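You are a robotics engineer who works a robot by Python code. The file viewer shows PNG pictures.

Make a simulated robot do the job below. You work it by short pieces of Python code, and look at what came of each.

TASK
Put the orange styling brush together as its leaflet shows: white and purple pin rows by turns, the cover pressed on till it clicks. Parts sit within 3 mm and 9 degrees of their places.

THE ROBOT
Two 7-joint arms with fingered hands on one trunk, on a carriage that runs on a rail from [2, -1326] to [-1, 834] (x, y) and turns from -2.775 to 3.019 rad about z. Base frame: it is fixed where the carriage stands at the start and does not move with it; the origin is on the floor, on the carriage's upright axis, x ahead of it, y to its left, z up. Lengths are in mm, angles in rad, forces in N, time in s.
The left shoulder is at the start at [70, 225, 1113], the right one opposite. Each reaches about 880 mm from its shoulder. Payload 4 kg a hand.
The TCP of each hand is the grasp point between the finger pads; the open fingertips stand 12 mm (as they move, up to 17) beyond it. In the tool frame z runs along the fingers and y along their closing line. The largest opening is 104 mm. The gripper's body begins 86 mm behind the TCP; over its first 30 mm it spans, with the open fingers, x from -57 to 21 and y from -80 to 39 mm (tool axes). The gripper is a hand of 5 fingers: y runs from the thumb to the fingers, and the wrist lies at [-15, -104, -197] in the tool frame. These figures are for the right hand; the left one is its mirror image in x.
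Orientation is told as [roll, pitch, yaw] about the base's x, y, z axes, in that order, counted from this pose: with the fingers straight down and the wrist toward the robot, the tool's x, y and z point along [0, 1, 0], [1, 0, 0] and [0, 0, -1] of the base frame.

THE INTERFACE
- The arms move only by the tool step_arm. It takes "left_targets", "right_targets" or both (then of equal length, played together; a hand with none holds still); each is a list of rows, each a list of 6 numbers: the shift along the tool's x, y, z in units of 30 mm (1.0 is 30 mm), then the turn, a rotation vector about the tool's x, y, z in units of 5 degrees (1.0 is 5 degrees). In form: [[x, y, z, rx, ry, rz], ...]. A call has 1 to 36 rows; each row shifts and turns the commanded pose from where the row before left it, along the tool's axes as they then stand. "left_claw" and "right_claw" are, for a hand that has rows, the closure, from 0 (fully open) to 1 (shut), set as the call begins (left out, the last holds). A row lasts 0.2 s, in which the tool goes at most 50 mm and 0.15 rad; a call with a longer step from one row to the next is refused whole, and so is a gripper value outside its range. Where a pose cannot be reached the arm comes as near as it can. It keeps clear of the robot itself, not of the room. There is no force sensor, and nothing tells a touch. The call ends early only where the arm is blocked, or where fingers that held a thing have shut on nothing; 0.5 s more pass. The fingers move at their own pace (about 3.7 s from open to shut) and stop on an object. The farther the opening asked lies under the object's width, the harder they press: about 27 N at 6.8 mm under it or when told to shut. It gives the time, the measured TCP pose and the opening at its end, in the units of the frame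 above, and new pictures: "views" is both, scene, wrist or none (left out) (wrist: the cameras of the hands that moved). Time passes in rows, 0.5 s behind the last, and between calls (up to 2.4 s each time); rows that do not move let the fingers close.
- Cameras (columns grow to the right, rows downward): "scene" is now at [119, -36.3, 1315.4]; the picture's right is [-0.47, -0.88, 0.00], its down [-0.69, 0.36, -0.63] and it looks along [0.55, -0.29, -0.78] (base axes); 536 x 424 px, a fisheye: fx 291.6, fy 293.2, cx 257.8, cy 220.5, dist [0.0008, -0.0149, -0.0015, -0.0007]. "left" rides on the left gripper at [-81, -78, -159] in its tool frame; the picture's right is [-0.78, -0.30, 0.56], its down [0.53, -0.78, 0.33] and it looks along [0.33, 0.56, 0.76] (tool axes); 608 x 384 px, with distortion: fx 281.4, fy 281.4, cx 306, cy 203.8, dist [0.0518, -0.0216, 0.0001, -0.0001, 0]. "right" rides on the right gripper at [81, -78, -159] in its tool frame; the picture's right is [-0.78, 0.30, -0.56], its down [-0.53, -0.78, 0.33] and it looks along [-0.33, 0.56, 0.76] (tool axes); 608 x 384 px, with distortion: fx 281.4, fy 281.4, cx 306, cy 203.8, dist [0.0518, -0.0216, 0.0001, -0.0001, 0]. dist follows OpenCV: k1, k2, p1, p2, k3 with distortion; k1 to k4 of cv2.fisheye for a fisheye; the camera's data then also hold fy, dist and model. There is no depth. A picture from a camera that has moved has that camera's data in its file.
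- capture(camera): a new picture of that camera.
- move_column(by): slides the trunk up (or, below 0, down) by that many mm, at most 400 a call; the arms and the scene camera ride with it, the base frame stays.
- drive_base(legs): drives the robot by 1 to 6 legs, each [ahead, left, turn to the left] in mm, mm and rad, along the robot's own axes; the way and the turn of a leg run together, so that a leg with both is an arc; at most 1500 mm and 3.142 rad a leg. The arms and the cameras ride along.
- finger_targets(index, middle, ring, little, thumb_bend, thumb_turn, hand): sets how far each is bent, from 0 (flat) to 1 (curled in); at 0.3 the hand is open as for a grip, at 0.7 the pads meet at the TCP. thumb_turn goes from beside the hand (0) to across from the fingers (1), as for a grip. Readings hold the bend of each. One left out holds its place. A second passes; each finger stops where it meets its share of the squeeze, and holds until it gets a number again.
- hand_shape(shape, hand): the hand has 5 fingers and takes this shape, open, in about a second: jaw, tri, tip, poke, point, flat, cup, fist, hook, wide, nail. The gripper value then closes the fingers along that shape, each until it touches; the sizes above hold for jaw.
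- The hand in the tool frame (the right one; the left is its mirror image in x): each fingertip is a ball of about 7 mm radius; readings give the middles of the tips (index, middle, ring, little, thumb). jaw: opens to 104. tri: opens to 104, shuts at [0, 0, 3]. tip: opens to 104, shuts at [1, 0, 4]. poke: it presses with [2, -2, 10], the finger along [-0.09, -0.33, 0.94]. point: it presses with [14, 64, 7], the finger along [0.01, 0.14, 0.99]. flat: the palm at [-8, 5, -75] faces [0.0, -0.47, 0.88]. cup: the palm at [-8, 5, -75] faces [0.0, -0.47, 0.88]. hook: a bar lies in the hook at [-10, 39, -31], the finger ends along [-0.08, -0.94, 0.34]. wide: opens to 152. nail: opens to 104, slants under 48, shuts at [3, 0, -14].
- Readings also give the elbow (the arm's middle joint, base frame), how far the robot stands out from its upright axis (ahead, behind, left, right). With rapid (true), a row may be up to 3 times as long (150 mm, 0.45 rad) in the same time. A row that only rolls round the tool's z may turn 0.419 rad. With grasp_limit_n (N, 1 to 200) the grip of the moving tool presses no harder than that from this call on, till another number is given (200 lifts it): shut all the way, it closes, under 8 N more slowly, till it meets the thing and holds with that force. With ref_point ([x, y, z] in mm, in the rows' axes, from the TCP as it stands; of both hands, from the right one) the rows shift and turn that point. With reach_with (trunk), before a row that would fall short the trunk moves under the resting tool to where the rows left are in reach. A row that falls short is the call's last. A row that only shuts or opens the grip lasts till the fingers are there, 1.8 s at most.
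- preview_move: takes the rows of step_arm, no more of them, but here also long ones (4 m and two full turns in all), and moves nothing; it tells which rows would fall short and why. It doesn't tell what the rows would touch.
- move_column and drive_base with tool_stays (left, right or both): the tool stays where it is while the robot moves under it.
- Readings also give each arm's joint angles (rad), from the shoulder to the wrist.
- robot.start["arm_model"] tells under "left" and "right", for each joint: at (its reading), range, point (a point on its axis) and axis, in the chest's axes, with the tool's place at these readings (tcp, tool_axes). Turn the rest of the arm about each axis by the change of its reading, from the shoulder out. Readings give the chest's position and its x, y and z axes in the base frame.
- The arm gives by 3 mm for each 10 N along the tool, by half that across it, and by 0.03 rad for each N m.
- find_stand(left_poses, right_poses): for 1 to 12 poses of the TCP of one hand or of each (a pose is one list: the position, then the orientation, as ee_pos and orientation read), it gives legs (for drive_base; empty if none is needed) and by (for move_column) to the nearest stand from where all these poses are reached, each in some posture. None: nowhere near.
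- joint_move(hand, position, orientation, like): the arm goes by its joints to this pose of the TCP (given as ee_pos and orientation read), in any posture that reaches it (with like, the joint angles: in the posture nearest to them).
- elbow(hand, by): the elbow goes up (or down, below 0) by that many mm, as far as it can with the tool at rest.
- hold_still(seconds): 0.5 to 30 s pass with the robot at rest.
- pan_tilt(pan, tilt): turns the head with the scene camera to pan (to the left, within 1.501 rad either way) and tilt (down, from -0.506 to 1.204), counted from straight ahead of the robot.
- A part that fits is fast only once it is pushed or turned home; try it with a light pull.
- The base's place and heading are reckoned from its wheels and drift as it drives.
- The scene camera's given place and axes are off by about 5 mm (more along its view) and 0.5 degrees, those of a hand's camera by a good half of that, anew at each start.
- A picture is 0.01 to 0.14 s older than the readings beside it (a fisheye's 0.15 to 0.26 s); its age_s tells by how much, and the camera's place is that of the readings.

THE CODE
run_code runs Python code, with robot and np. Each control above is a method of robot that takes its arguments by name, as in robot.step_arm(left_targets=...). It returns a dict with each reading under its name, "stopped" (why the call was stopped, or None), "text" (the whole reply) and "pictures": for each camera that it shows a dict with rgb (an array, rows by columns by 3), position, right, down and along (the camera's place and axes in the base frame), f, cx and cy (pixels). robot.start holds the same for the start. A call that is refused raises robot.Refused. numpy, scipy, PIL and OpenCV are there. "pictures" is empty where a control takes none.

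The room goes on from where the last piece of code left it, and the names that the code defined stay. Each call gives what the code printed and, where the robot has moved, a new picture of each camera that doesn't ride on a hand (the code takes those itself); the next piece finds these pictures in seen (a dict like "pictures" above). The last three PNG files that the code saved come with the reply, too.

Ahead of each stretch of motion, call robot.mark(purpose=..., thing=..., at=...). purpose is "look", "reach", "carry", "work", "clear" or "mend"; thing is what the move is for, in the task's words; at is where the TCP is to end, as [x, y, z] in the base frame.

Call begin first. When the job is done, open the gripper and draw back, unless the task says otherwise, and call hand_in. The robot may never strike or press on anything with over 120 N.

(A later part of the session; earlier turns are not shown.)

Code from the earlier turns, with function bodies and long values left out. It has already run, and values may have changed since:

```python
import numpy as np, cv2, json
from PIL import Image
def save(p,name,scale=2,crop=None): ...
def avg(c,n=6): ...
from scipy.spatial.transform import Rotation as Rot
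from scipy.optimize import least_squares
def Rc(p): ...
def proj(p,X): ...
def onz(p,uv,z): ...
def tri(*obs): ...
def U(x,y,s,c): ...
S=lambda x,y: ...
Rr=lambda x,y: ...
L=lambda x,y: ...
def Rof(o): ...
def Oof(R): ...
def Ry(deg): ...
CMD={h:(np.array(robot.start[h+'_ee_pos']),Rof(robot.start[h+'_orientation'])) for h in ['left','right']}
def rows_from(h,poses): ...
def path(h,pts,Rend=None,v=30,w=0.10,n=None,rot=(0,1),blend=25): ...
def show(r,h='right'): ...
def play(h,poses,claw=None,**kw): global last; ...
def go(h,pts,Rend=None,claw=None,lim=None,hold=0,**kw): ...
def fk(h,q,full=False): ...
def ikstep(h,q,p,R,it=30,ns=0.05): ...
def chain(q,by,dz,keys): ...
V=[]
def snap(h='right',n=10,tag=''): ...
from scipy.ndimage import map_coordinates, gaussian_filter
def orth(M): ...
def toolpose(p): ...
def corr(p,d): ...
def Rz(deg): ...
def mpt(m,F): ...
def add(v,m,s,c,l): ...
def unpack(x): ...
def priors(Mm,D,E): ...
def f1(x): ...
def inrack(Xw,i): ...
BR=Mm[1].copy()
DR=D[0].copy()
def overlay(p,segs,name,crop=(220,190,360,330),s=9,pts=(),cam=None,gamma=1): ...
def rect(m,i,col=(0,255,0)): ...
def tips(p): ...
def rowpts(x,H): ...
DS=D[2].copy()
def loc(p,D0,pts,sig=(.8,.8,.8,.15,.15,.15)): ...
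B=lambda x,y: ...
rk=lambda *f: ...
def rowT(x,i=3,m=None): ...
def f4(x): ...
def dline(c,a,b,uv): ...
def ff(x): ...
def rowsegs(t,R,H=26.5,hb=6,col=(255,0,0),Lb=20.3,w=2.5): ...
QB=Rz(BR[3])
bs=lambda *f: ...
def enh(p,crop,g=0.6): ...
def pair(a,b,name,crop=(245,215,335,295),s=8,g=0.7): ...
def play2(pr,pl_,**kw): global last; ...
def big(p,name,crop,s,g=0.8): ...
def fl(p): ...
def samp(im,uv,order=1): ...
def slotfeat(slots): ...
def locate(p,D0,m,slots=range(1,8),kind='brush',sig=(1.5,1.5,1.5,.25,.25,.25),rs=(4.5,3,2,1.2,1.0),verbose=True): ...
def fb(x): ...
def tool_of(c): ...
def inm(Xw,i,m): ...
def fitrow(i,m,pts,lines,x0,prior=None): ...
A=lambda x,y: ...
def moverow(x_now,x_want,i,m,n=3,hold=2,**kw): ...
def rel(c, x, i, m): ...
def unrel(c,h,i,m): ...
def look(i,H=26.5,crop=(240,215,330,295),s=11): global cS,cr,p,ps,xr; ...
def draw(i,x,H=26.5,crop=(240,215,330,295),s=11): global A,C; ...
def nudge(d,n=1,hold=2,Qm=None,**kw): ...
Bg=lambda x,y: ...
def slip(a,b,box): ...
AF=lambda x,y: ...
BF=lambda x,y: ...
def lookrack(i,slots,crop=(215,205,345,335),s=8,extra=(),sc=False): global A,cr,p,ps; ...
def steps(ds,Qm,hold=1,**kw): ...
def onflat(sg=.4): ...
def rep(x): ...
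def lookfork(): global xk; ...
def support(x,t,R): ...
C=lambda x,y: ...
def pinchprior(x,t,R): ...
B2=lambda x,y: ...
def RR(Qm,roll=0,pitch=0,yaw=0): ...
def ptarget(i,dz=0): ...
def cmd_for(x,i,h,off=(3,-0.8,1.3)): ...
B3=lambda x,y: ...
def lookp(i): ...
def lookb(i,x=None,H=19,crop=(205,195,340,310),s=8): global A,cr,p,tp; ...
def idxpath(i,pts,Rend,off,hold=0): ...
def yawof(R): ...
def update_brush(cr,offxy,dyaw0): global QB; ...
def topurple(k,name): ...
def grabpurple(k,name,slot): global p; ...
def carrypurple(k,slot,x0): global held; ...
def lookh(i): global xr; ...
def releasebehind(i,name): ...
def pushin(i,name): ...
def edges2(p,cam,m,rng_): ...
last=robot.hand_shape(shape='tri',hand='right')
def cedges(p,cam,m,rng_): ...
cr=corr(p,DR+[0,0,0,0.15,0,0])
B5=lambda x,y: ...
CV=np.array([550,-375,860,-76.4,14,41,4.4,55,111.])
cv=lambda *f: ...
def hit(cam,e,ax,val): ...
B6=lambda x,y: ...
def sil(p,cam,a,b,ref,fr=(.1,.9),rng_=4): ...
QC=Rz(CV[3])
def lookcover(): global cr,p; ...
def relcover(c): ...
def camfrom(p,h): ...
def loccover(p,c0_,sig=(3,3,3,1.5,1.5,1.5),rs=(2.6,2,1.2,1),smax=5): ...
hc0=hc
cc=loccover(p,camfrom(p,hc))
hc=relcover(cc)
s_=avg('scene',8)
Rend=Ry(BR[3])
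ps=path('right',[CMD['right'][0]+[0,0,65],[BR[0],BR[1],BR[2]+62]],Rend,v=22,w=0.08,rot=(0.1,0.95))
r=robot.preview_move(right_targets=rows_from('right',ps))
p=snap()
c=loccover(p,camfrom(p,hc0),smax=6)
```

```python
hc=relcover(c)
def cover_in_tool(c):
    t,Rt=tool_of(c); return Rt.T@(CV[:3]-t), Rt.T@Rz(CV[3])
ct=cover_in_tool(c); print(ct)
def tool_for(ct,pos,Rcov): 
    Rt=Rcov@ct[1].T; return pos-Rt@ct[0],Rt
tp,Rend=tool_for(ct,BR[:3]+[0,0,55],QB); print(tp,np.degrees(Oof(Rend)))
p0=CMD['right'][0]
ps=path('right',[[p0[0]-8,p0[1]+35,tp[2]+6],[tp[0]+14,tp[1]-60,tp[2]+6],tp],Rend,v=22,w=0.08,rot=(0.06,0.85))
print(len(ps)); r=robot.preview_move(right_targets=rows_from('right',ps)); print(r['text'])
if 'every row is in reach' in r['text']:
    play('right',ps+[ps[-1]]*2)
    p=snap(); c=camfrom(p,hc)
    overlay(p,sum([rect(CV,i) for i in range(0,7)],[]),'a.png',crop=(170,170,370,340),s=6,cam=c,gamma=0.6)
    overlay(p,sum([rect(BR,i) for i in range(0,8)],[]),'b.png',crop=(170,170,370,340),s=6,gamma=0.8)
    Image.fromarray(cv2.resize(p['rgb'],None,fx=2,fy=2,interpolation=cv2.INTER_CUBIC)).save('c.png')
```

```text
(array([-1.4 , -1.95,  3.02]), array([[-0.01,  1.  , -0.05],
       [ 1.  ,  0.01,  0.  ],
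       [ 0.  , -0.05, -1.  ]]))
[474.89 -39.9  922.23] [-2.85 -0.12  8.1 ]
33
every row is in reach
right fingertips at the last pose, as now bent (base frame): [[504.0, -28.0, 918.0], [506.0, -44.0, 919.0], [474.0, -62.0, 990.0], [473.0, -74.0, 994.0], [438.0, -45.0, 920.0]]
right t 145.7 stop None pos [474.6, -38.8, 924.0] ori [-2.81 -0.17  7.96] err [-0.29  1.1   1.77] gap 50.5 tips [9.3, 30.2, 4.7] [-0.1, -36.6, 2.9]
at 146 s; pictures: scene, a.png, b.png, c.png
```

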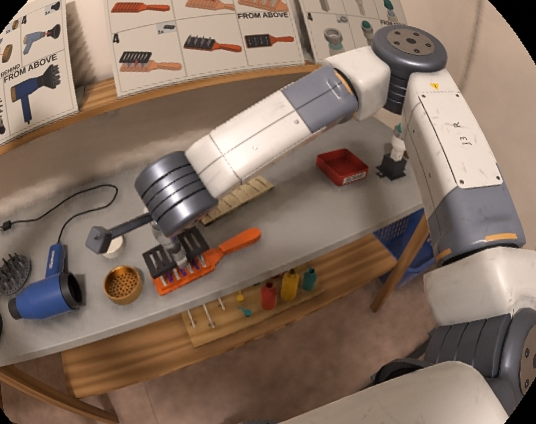

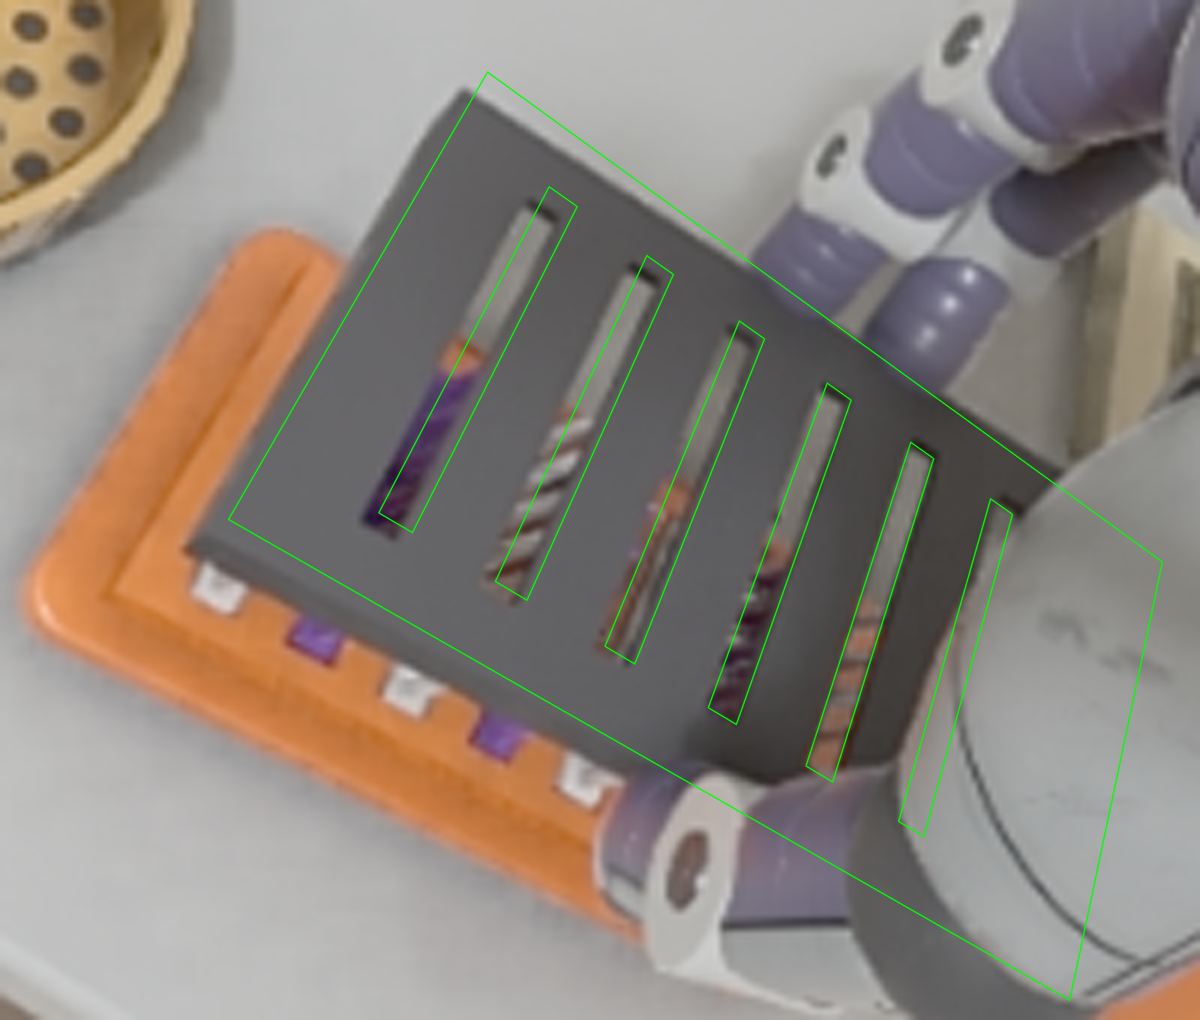

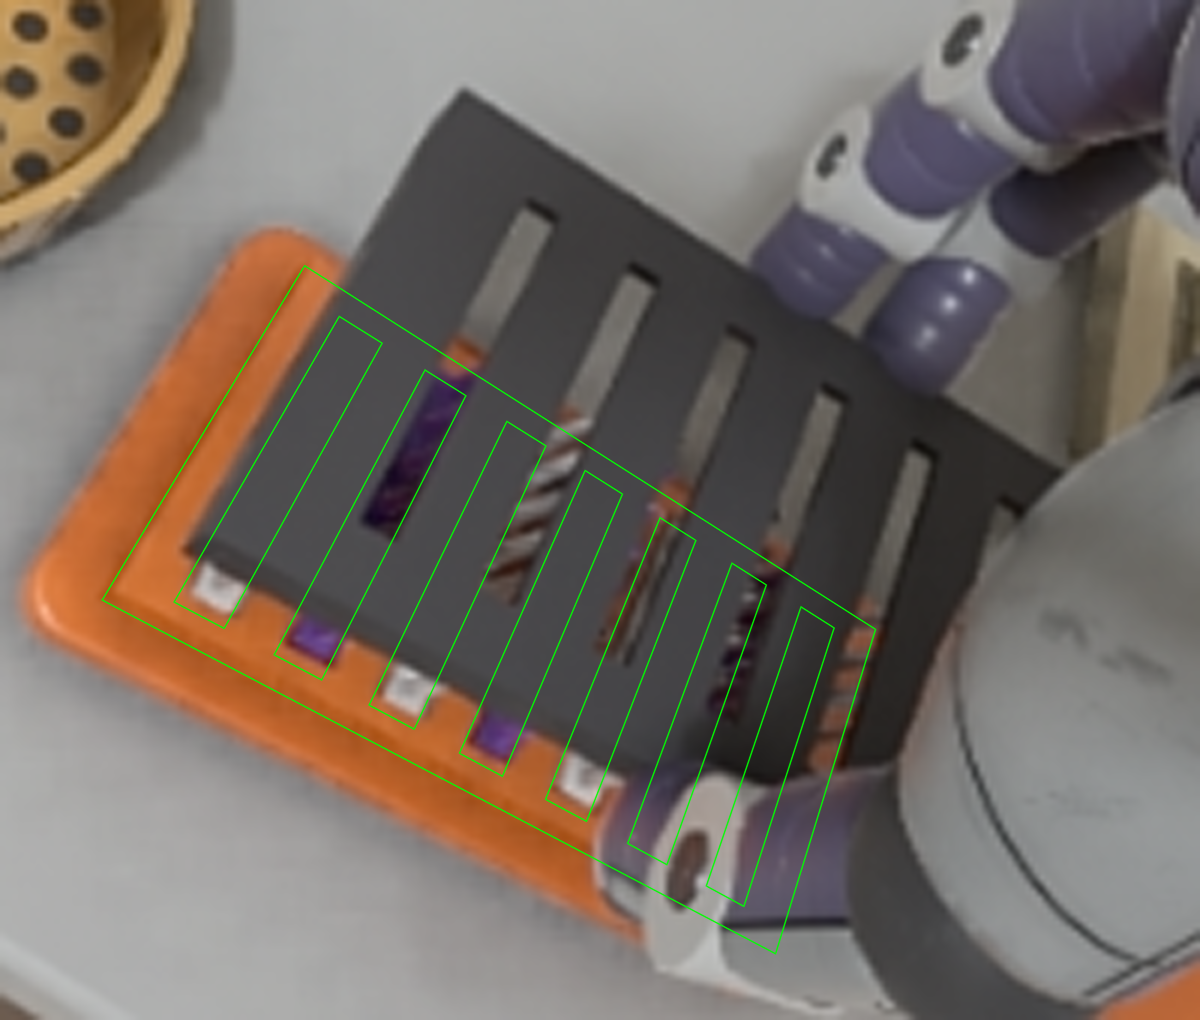

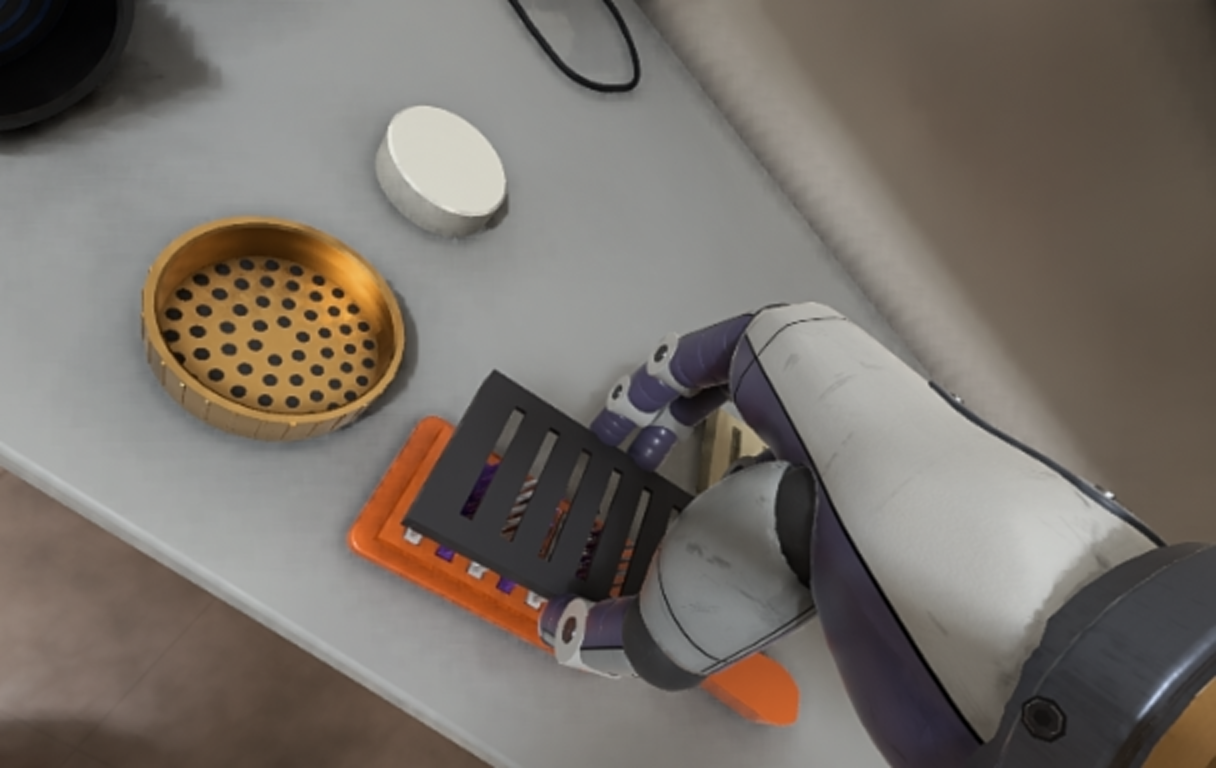

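```python
def camof(p,h,O,Qm):
    q=dict(p); Rcam=Qm@h[1].T; q['position']=O-Rcam@h[0]; q['right'],q['down'],q['along']=Rcam.T; return q
I3=np.eye(3); Z3=np.zeros(3)
def hmove(h,x): return (h[0]+h[1]@x[:3],h[1]@cv2.Rodrigues(np.radians(np.array(x[3:6],float)))[0])
def coversegs(g):
    t,H,W,L=g; a=CV[5]/2; b=CV[6]/2; S=[]
    for i in range(1,6):
        v=(4-i)*14
        S+=[((-a+2,v+b,0),(a-5,v+b,0),10),((-a+2,v-b,-t),(a-3,v-b,-t),10),((a,v-.8,-t),(a,v+.3,-t),2),((-a,v-.3,0),(-a,v+.8,0),2)]
    S+=[((W/2,L/2-2,0),(W/2,18,0),14),((W/2,-19,0),(W/2,-30,0),4),((-W/2,L/2-2,-H),(-W/2,6,-H),16),((-W/2+3,L/2,-H),(W/2-3,L/2,-H),16)]
    return S
def segpts(S):
    X=[];T=[];K=[]
    for k,(A,B,n) in enumerate(S):
        A=np.array(A,float);B=np.array(B,float)
        for s in np.linspace(0,1,n): X.append(A+s*(B-A)); T.append((B-A)/np.linalg.norm(B-A)); K.append(k)
    return np.array(X),np.array(T),np.array(K)
def gedges(p,cam,X,T,rr,thr=8):
    a=proj(cam,X); d=proj(cam,X+T)-a; n=np.c_[-d[:,1],d[:,0]]; n/=np.linalg.norm(n,axis=1,keepdims=True)
    ts=np.arange(-rr-.5,rr+.51,.1); P=a[:,None]+ts[None,:,None]*n[:,None]
    Y=fl(p)@np.array([.299,.587,.114]); pr=samp(Y,P,3); g=np.abs(pr[:,10:]-pr[:,:-10]); k=g.argmax(1)
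    e=a+ts[5:-5][k][:,None]*n; ok=(g.max(1)>thr)&(k>0)&(k<g.shape[1]-1); return ok,e,n
GC=np.array([2.5,9.5,57,112.6])
def fitcover(p,h,g0=None,gs=(1e-3,)*4,rs=(2.5,2,1.5,1,.8),sig=(3,3,3,4,3,3),verbose=True,use=None):
    g0=GC if g0 is None else g0; x=np.zeros(10)
    for rr in rs:
        X,T,K=segpts(coversegs(g0+x[6:])); ok,e,n=gedges(p,camof(p,hmove(h,x),Z3,I3),X,T,rr)
        if use is not None: ok&=use(X,K)
        f=lambda x:np.r_[(((proj(camof(p,hmove(h,x),Z3,I3),segpts(coversegs(g0+x[6:]))[0])-e)*n).sum(1))[ok]/.3,x/np.r_[sig,gs]]
        s=least_squares(f,x,loss='soft_l1',f_scale=.7); x=s.x
    if verbose: print('cover n',ok.sum(),'med',np.round(np.median(np.abs(s.fun[:-10]))*.3,2),'x',x[:6],'g',g0+x[6:])
    return hmove(h,x),g0+x[6:]
def hdiff(a,b): return np.r_[a[1].T@(b[0]-a[0]),np.degrees(Rot.from_matrix(a[1].T@b[1]).as_rotvec())]
cr_=(170,170); UU=lambda x,y:np.array([(x+.5)/6-.5+170,(y+.5)/6-.5+170])
a=CV[5]/2;b=CV[6]/2
pts=[((28.5,56.3,0),UU(463,89)),((a,42+b,0),UU(531,199)),((a,42-b,0),UU(560,217)),((-a,42+b,0),UU(361,523)),((-a,42-b,0),UU(394,541)),((a,-14+b,0),UU(917,440)),((a,b,0),UU(826,384)),((-28.5,56.3,-9.5),UU(181,552)),((-a,14-b,0),UU(629,668))]
s=least_squares(lambda x:np.r_[np.concatenate([proj(camof(p,hmove(hc,x),Z3,I3),np.array(X,float))-uv for X,uv in pts])/.3,x/[2,2,2,6,2,2]],np.zeros(6)); print(s.x,s.fun)
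h1=hmove(hc,s.x)
h2,g2=fitcover(p,h1,gs=(1,1,.5,.5),rs=(1.5,1.2,1,.8)); print(hdiff(hc0,h2))
pB=V[-2]; h3,g3=fitcover(pB,hc,gs=(1,1,.5,.5),rs=(1.5,1.2,1,.8)); print(hdiff(hc0,h3))
def cdraw(g):
    t,H,W,L=g; m=np.r_[0,0,0,0,CV[4:7],W,L]; S=sum([rect(m,i) for i in range(0,7)],[]); m2=m.copy(); m2[2]=-H
    return S+rect(m2,0,(255,255,0))
overlay(p,cdraw(g2),'a.png',crop=(170,170,370,340),s=7,cam=camof(p,h2,Z3,I3),gamma=0.6)
```

```text
[-0.76  0.58  1.27 -5.54  0.38  0.02] [ 0.82  0.01 -0.56 -0.35 -0.27 -0.1  -0.68 -0.3   0.42  0.14 -0.14  0.38 -0.05 -0.19  0.52  0.51 -0.11 -0.13 -0.38  0.29  0.63 -0.92  0.19  0.01]
cover n 148 med 0.11 x [ 0.36 -0.13 -1.5   0.05  0.23 -0.03] g [  1.22   6.64  58.57 113.8 ]
[-0.14 -0.15 -0.51 -2.71  0.73 -0.43]
cover n 136 med 0.1 x [-0.05  0.22 -0.5  -0.15  1.35 -0.12] g [  1.39   7.16  58.79 114.35]
[ 0.22 -0.23 -0.79  2.62  1.45 -0.52]
at 146 s; pictures: a.png
```

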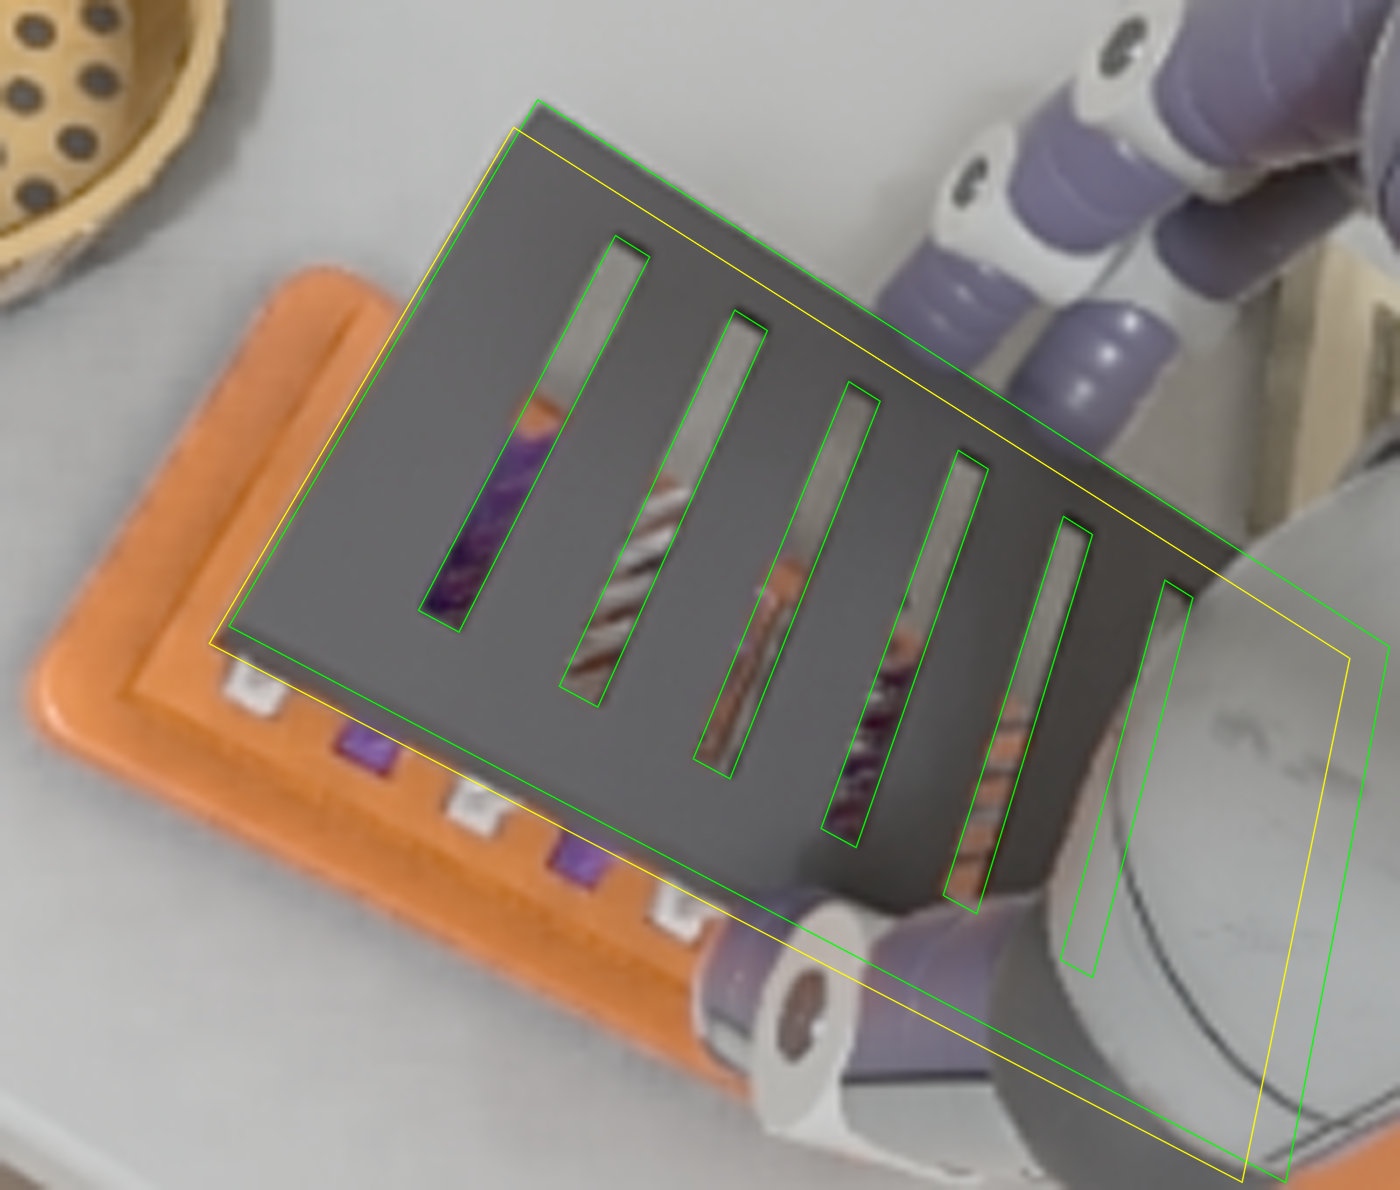

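```python
GC=(g2+g3)/2
for k,q in enumerate(V):
    if q.get('hand')=='right' and q.get('cmd') is not None:
        o=np.degrees(Oof(q['cmd'][1]))
        if abs(o[2])<45: print(k,q['cmd'][0],o)
big(p,'a.png',(168,200,288,335),9,1.0)
c=locate(p,DR,BR,rs=(2,1.5,1,1)); F,e,n=c['edges']; print(np.unique(F[:,0],return_counts=True))
```

```text
0 [ 500. -170.  985.] [ 0.  0. 12.]
1 [ 608. -187.  920.] [ 0.   0.  13.5]
2 [ 611.38 -186.54  877.03] [ 0.    0.   14.39]
3 [ 611.38 -186.54  877.03] [ 0.    0.   14.39]
4 [ 611.38 -186.54  877.03] [ 0.    0.   14.39]
5 [ 608.6  -175.69  877.03] [ 0.    0.   14.39]
6 [ 608.6  -175.69  877.03] [ 0.    0.   14.39]
7 [ 611.33 -186.34  878.03] [ 0.    0.   14.39]
8 [ 611.13 -185.57  883.03] [ 0.    0.   14.39]
9 [ 616.6  -206.88  911.03] [ 0.    0.   14.39]
90 [474.89 -39.9  922.23] [-2.85 -0.12  8.1 ]
locate n 96 med px 0.1 [-0.93 -0.12 -0.58 -0.22 -0.07 -0.29]
(array([0., 1., 2., 3., 4., 5.]), array([55,  7, 11,  7,  7,  9]))
at 146 s; pictures: a.png
```

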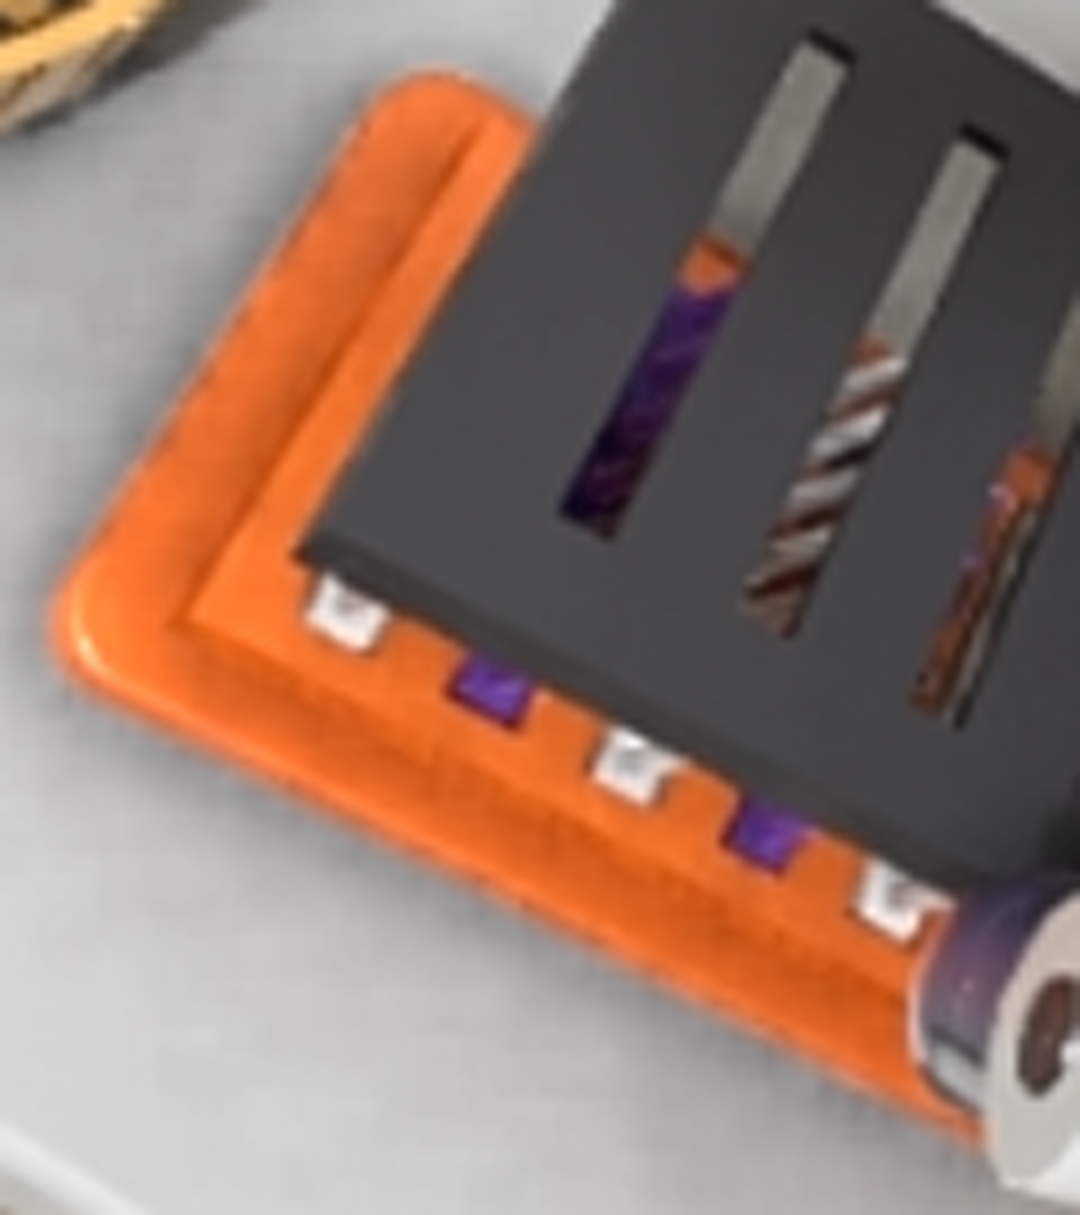

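```python
overlay(p,sum([rect(BR,i) for i in range(0,8)],[]),'a.png',crop=(168,200,328,335),s=8,cam=c)
def cover_world(c,h): return c['position']+Rc(c)@h[0], Rc(c)@h[1]
def rep(c,h):
    X,Rw=cover_world(c,h); d=QB.T@(X-BR[:3]); r=np.degrees(Rot.from_matrix(QB.T@Rw).as_rotvec()); t,Rt=tool_of(c)
    print('cover vs brush',d,r,'| tool-cmd',QB.T@(t-CMD['right'][0]),QB.T@np.degrees(Rot.from_matrix(Rt@CMD['right'][1].T).as_rotvec())); return d,r
rep(c,h2); rep(corr(p,DR),h2); rep(c,h1); rep(c,fitcover(p,h2)[0])
for g in [(1.3,8,58,113.5),(1.3,9,57.3,112.8),(2,8,58,114)]: rep(c,fitcover(p,h2,np.array(g))[0])
s_=avg('scene',12); cs=corr(s_,DS)
X,Rw=cover_world(c,h2)
S=[(X+Rw@a_,X+Rw@b_,col) for a_,b_,col in cdraw(GC)[:4]+cdraw(GC)[-4:]]+rect(BR,0,(0,255,255))
overlay(s_,S,'b.png',crop=(130,215,230,305),s=11,cam=cs,gamma=.7); big(s_,'c.png',(130,215,230,305),11,.7)
```

```text
cover vs brush [-0.59  1.29 56.43] [-5.69  0.86 -0.16] | tool-cmd [-0.16  1.    1.63] [-0.2   0.24 -0.15]
cover vs brush [ 0.61  0.66 56.66] [-5.51  0.56 -0.28] | tool-cmd [1.02 0.35 1.88] [-0.03 -0.07 -0.26]
cover vs brush [-0.93  1.57 57.91] [-5.74  0.64 -0.12] | tool-cmd [-0.16  1.    1.63] [-0.2   0.24 -0.15]
cover n 148 med 0.11 x [ 0.24 -0.15 -0.34 -0.22  0.   -0.05] g [  1.31   6.9   58.68 114.08]
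cover vs brush [-0.36  1.11 56.11] [-5.91  0.86 -0.21] | tool-cmd [-0.16  1.    1.63] [-0.2   0.24 -0.15]
cover n 150 med 0.11 x [ 0.07  0.03  0.12  0.13 -0.27  0.06] g [  1.3   8.   58.  113.5]
cover vs brush [-0.52  1.34 56.55] [-5.55  0.59 -0.09] | tool-cmd [-0.16  1.    1.63] [-0.2   0.24 -0.15]
cover n 149 med 0.12 x [-0.17  0.29  0.75  0.67 -0.54  0.21] g [  1.3   9.   57.3 112.8]
cover vs brush [-0.75  1.66 57.15] [-5.01  0.33  0.06] | tool-cmd [-0.16  1.    1.63] [-0.2   0.24 -0.15]
cover n 148 med 0.18 x [ 0.12 -0.14  0.14 -0.26 -0.59 -0.01] g [  2.   8.  58. 114.]
cover vs brush [-0.47  1.17 56.58] [-5.95  0.27 -0.14] | tool-cmd [-0.16  1.    1.63] [-0.2   0.24 -0.15]
Traceback (most recent call last):
  File "code101", line 11, in <module>
    overlay(s_,S,'b.png',crop=(130,215,230,305),s=11,cam=cs,gamma=.7); big(s_,'c.png',(130,215,230,305),11,.7)
    ~~~~~~~^^^^^^^^^^^^^^^^^^^^^^^^^^^^^^^^^^^^^^^^^^^^^^^^^^^^^^^^^^
  File "code13", line 14, in overlay
    if gamma!=1: im=(255*(p['fl'][crop[1]:crop[3],crop[0]:crop[2]]/255)**gamma).astype(np.uint8)
                          ~^^^^^^
KeyError: 'fl'
at 146 s; pictures: a.png
```

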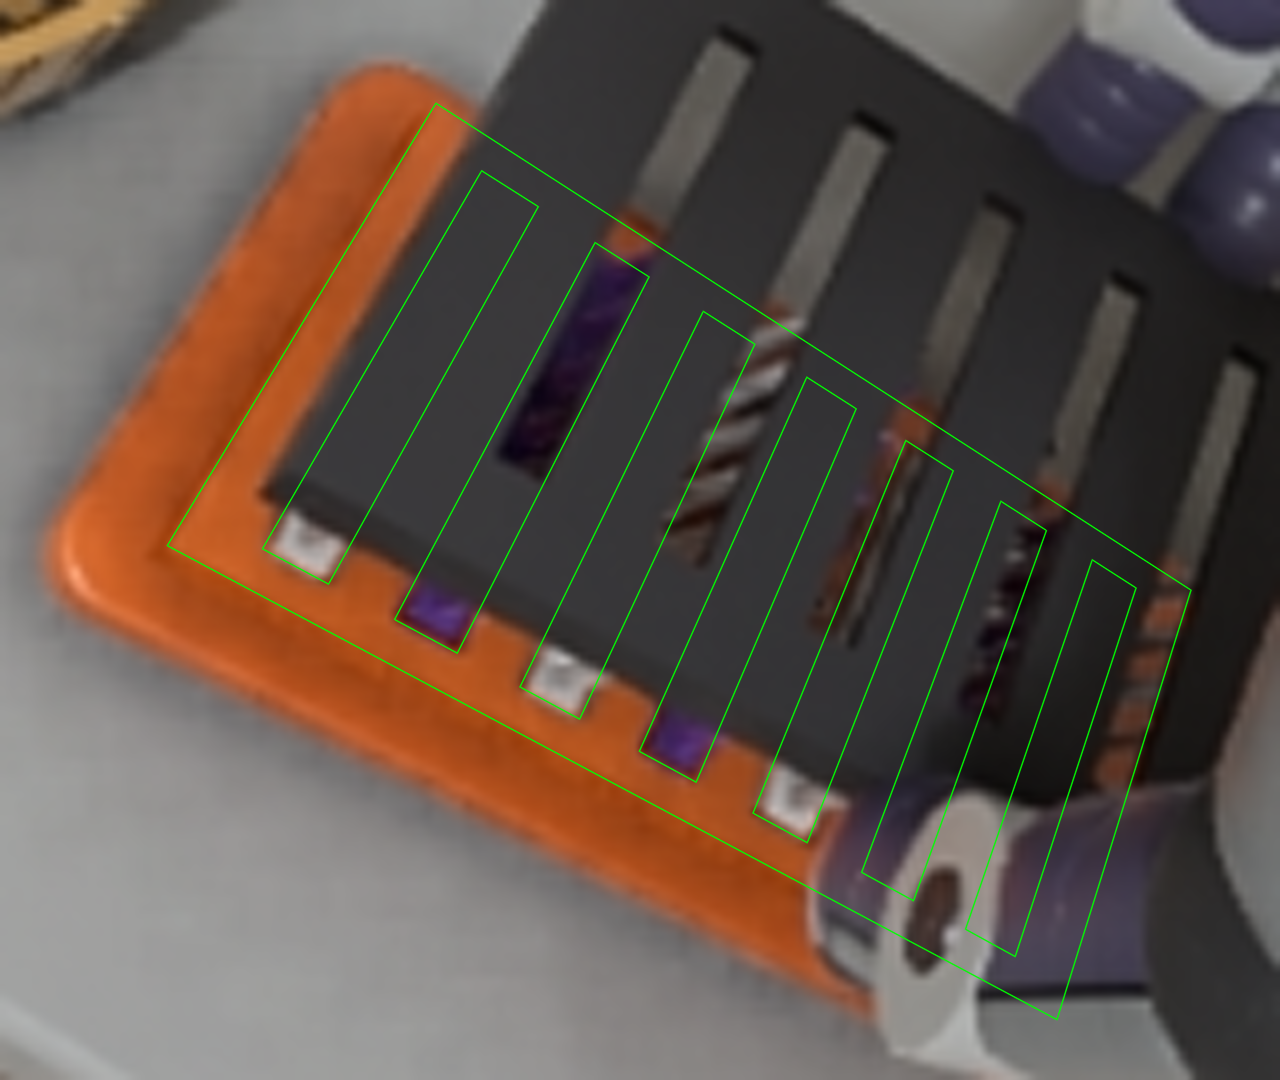

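```python
GC=np.array([1.4,7.8,58.2,113.7])
hC=fitcover(p,h2)[0]; cB=c
def move_cover(d,r,want,wantr=(0,0,0),n=4,hold=2,**kw):
    # rigid correction about the cover centre, in brush axes
    p0,R0_=CMD['right']; dR=Rot.from_rotvec(QB@np.radians(np.array(wantr,float)-r)).as_matrix()
    t,Rt=tool_of(cB); arm=t-(BR[:3]+QB@d)
    p1=p0+QB@(np.array(want,float)-d)+dR@arm-arm
    return go('right',[p1],dR@R0_,n=n,hold=hold,**kw)
def lookc(rs=(2.5,2,1.5,1,.8),use=None,show_=True):
    global p,hC,cB,dC,rC
    p=snap(); hC=fitcover(p,hC,rs=rs,use=use)[0]; print('in hand',hdiff(hc0,hC))
    cB=locate(p,DR+DB,BR,rs=(2,1.5,1,1),sig=(1,1,1,.15,.15,.15)); dC,rC=rep(cB,hC); rep(corr(p,DR+DB),hC)
    X,Rw=cover_world(cB,hC)
    S=[(X+Rw@a_,X+Rw@b_,col) for a_,b_,col in cdraw(GC)]+rect(BR,0,(0,255,255))
    if show_:
        overlay(p,S,'a.png',crop=(170,170,370,340),s=6,cam=cB,gamma=.7); big(p,'b.png',(170,170,370,340),6,.8)
DB=c['dx']*np.array([1,1,1,1,1,1.])
d,r=rep(cB,hC)
move_cover(d,r*[1,.7,1],[0,0.3,36],n=5)
lookc()
```

```text
cover n 151 med 0.11 x [ 0.14 -0.05 -0.01 -0.04 -0.12 -0.01] g [  1.4   7.8  58.2 113.7]
cover vs brush [-0.45  1.25 56.42] [-5.72  0.74 -0.17] | tool-cmd [-0.16  1.    1.63] [-0.2   0.24 -0.15]
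right t 147.2 stop None pos [474.9, -40.9, 902.0] ori [ 2.69 -0.8   7.91] err [-0.57  0.2   0.05] gap 51.2 tips [7.8, 30.8, 4.8] [0.5, -36.7, 2.8]
cover n 144 med 0.12 x [-0.09  0.54 -0.23  1.13 -0.4  -0.04] g [  1.4   7.8  58.2 113.7]
in hand [-0.09  0.33 -0.77 -1.62  0.2  -0.48]
locate n 42 med px 0.2 [ 0.23 -0.87 -0.6   0.09  0.03 -0.06]
cover vs brush [-0.5   1.53 36.7 ] [ 0.88 -0.28 -0.07] | tool-cmd [-0.58  1.71  2.56] [-0.45  0.16 -0.17]
cover vs brush [-1.2   1.04 35.67] [ 0.91 -0.21 -0.15] | tool-cmd [-1.27  1.21  1.53] [-0.43  0.23 -0.25]
at 147 s; pictures: scene, a.png, b.png
```

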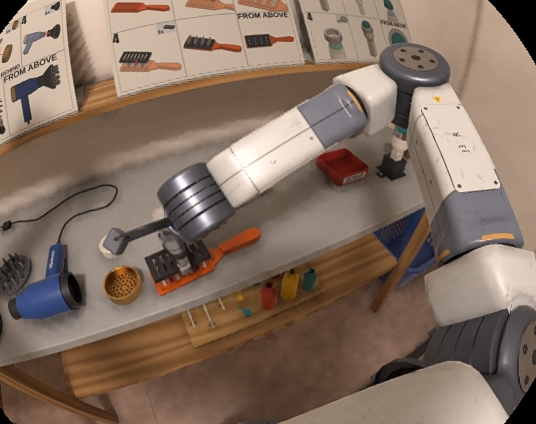

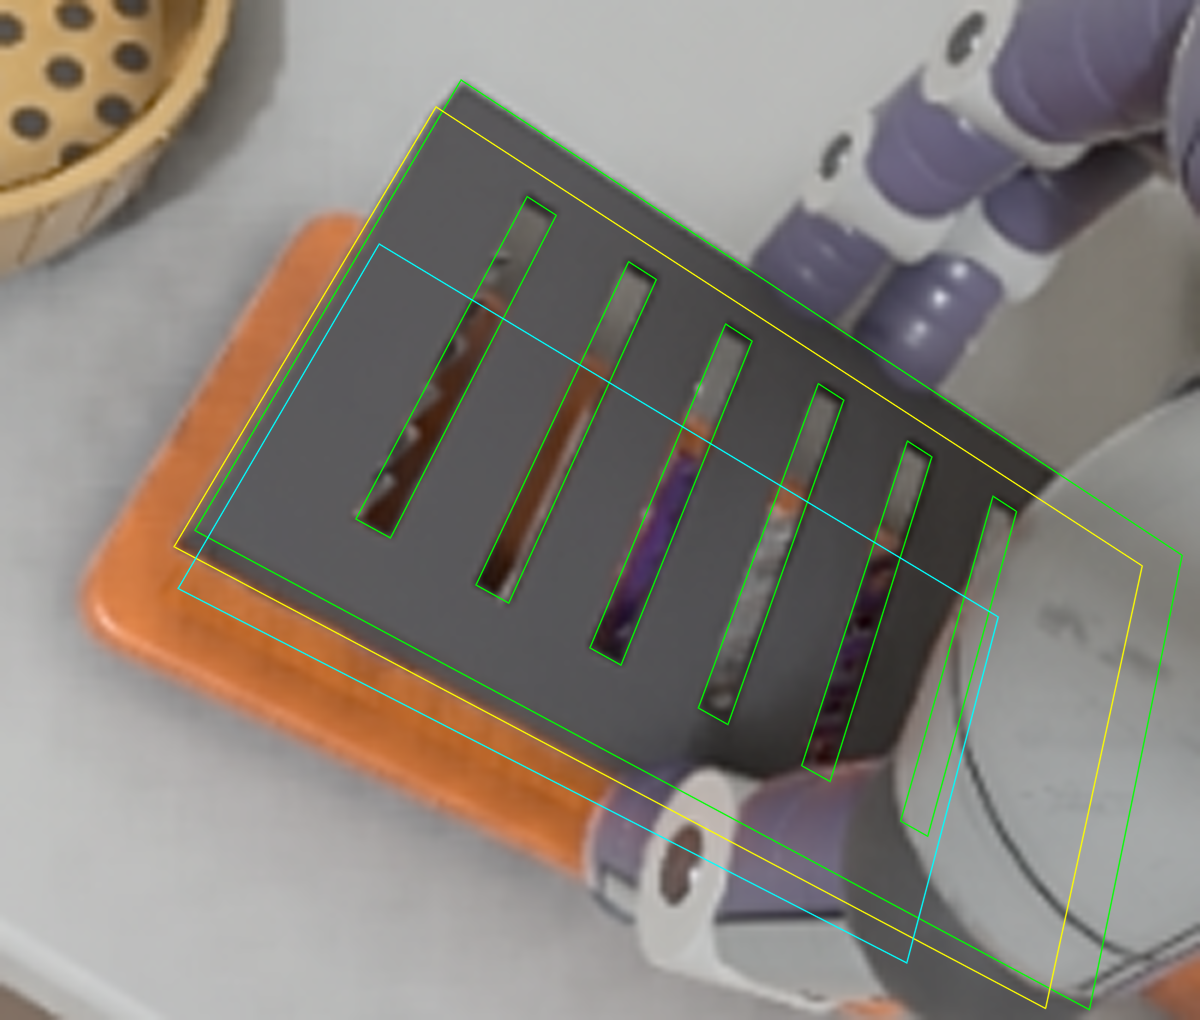

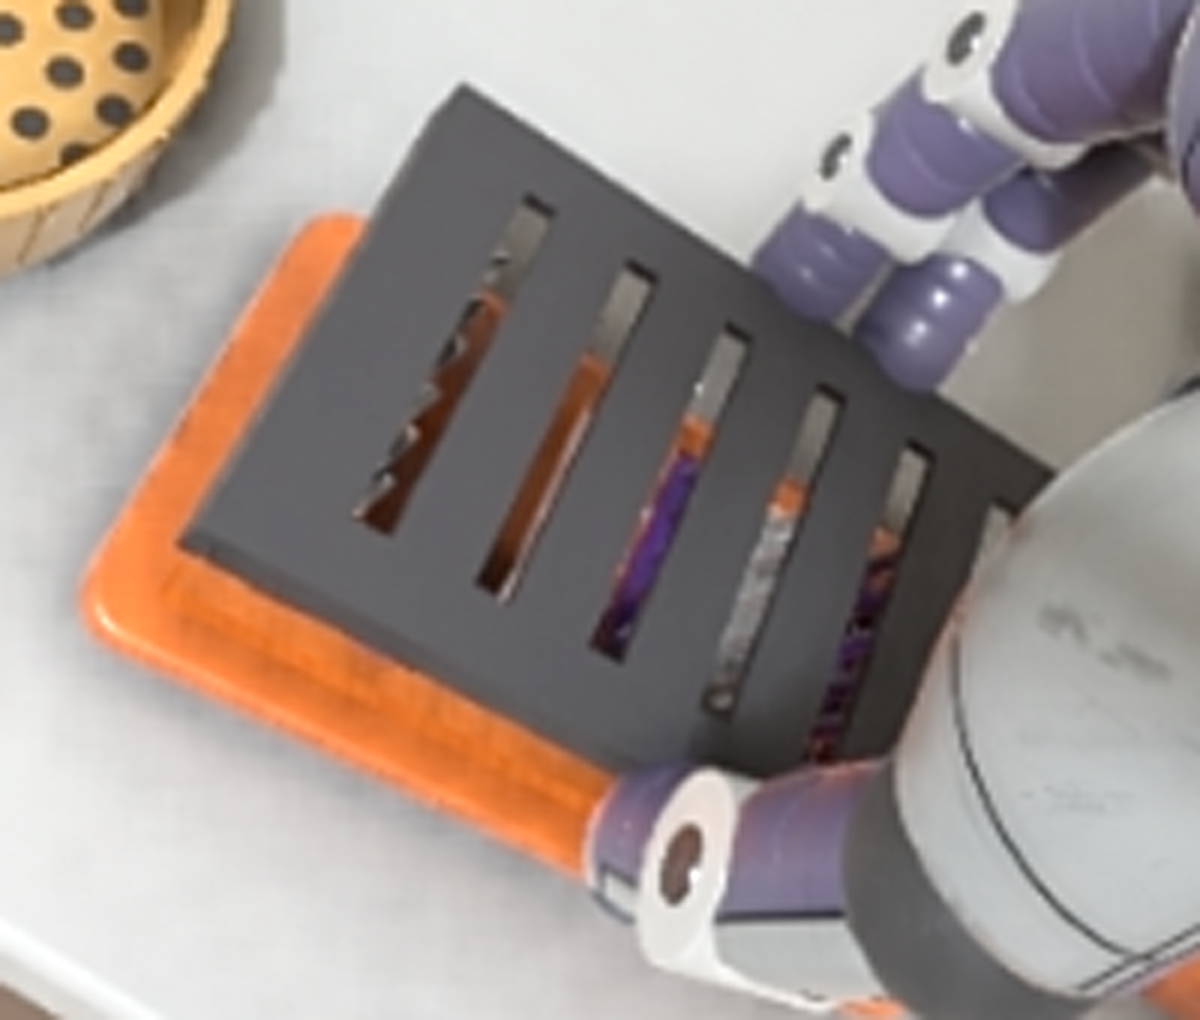

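```python
pH=V[-2]; cH=c
def orange(p): 
    im=fl(p); return im[...,0]-im[...,2]
def sil_edges(p,cam,X,N,rr):
    a=proj(cam,X); T=np.cross([0,0,1.],N); d=proj(cam,X+T)-a; n=np.c_[-d[:,1],d[:,0]]; n/=np.linalg.norm(n,axis=1,keepdims=True); n*=np.sign(((proj(cam,X+N)-a)*n).sum(1))[:,None]
    ts=np.arange(-rr-.5,rr+.51,.1); pr=samp(gaussian_filter(orange(p),.7),a[:,None]+ts[None,:,None]*n[:,None],3); g=pr[:,:-10]-pr[:,10:]; k=g.argmax(1)
    e=a+ts[5:-5][k][:,None]*n; Y=fl(p).mean(2); ok=(g.max(1)>15)&(k>0)&(k<g.shape[1]-1)&(samp(Y,e+3*n)>70); return ok,e,n
L_=[((-31,v,-9.5),(-1,0,0)) for v in np.linspace(-25,52,30)]+[((u,62,-9.5),(0,1,0)) for u in np.linspace(-22,22,20)]
for t in np.radians(np.linspace(5,85,7)): L_+=[((-24-7*np.cos(t),55+7*np.sin(t),-9.5),(-np.cos(t),np.sin(t),0)),((24+7*np.cos(t),55+7*np.sin(t),-8.5),(np.cos(t),np.sin(t),0))]
SX=np.array([a for a,b in L_])@QB.T+BR[:3]; SN=np.array([b for a,b in L_],float)@QB.T
ok,e,n=sil_edges(pH,cH,SX,SN,6)
SXm=np.array([onz(cH,uv,X[2]) for uv,X in zip(e,SX)])[ok]; SL=(SXm-BR[:3])@QB; SNL=SN[ok]@QB; print(SL.round(1)[::2])
def locsil(p,D0,sig=(1,1,1,.12,.12,.12),rs=(3,1.5,1)):
    x=np.zeros(6); X=SL@QB.T+BR[:3]
    for rr in rs:
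        ok,e,n=sil_edges(p,corr(p,D0+x),X,SNL@QB.T,rr)
        s=least_squares(lambda x:np.r_[((proj(corr(p,D0+x),X)-e)*n).sum(1)[ok]/.4,x/sig],x,loss='soft_l1',f_scale=.7); x=s.x
    print('sil n',ok.sum(),np.round(np.median(np.abs(s.fun[:-6]))*.4,2),x); return corr(p,D0+x)
cB=locsil(p,DR+DB); dC,rC=rep(cB,hC)
tips=lambda rows=(1,3,5):[(bs(i,0,0)+QB@[u,0,26.5 if i%2 else 18.5],1.) for i in rows for u in range(-18,19,6)]
overlay(p,[],'a.png',crop=(215,195,335,300),s=10,cam=cB,gamma=.7,pts=tips())
big(p,'b.png',(215,195,335,300),10,.8)
```

```text
[[-31.3 -25.   -9.5]
 [-31.3 -19.7  -9.5]
 [-31.2 -14.4  -9.5]
 [-31.3  -9.   -9.5]
 [-31.4  -3.7  -9.5]
 [-31.4   1.6  -9.5]
 [-31.1   6.9  -9.5]
 [-31.2  12.2  -9.5]
 [-31.1  17.5  -9.5]
 [-31.2  22.8  -9.5]
 [-31.3  28.1  -9.5]
 [-31.3  33.4  -9.5]
 [-31.3  38.7  -9.5]
 [-31.3  44.   -9.5]
 [-31.3  49.3  -9.5]
 [-22.1  60.8  -9.5]
 [-17.5  60.9  -9.5]
 [-12.8  60.8  -9.5]
 [ -8.2  60.8  -9.5]
 [ -3.5  60.8  -9.5]
 [  1.1  60.9  -9.5]
 [  5.7  60.9  -9.5]
 [ 10.4  60.7  -9.5]
 [ 15.   60.6  -9.5]
 [ 19.7  60.9  -9.5]
 [-31.1  55.6  -9.5]
 [-30.6  57.2  -9.5]
 [-29.8  58.6  -9.5]
 [-28.6  59.6  -9.5]
 [-27.3  60.2  -9.5]
 [-26.   60.6  -9.5]
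 [-24.6  60.8  -9.5]]
sil n 58 0.1 [ 0.21 -0.34  1.59  0.01  0.04  0.01]
cover vs brush [ 0.09  0.5  34.76] [ 0.88 -0.24 -0.16] | tool-cmd [0.02 0.67 0.62] [-0.45  0.2  -0.26]
at 147 s; pictures: a.png, b.png
```

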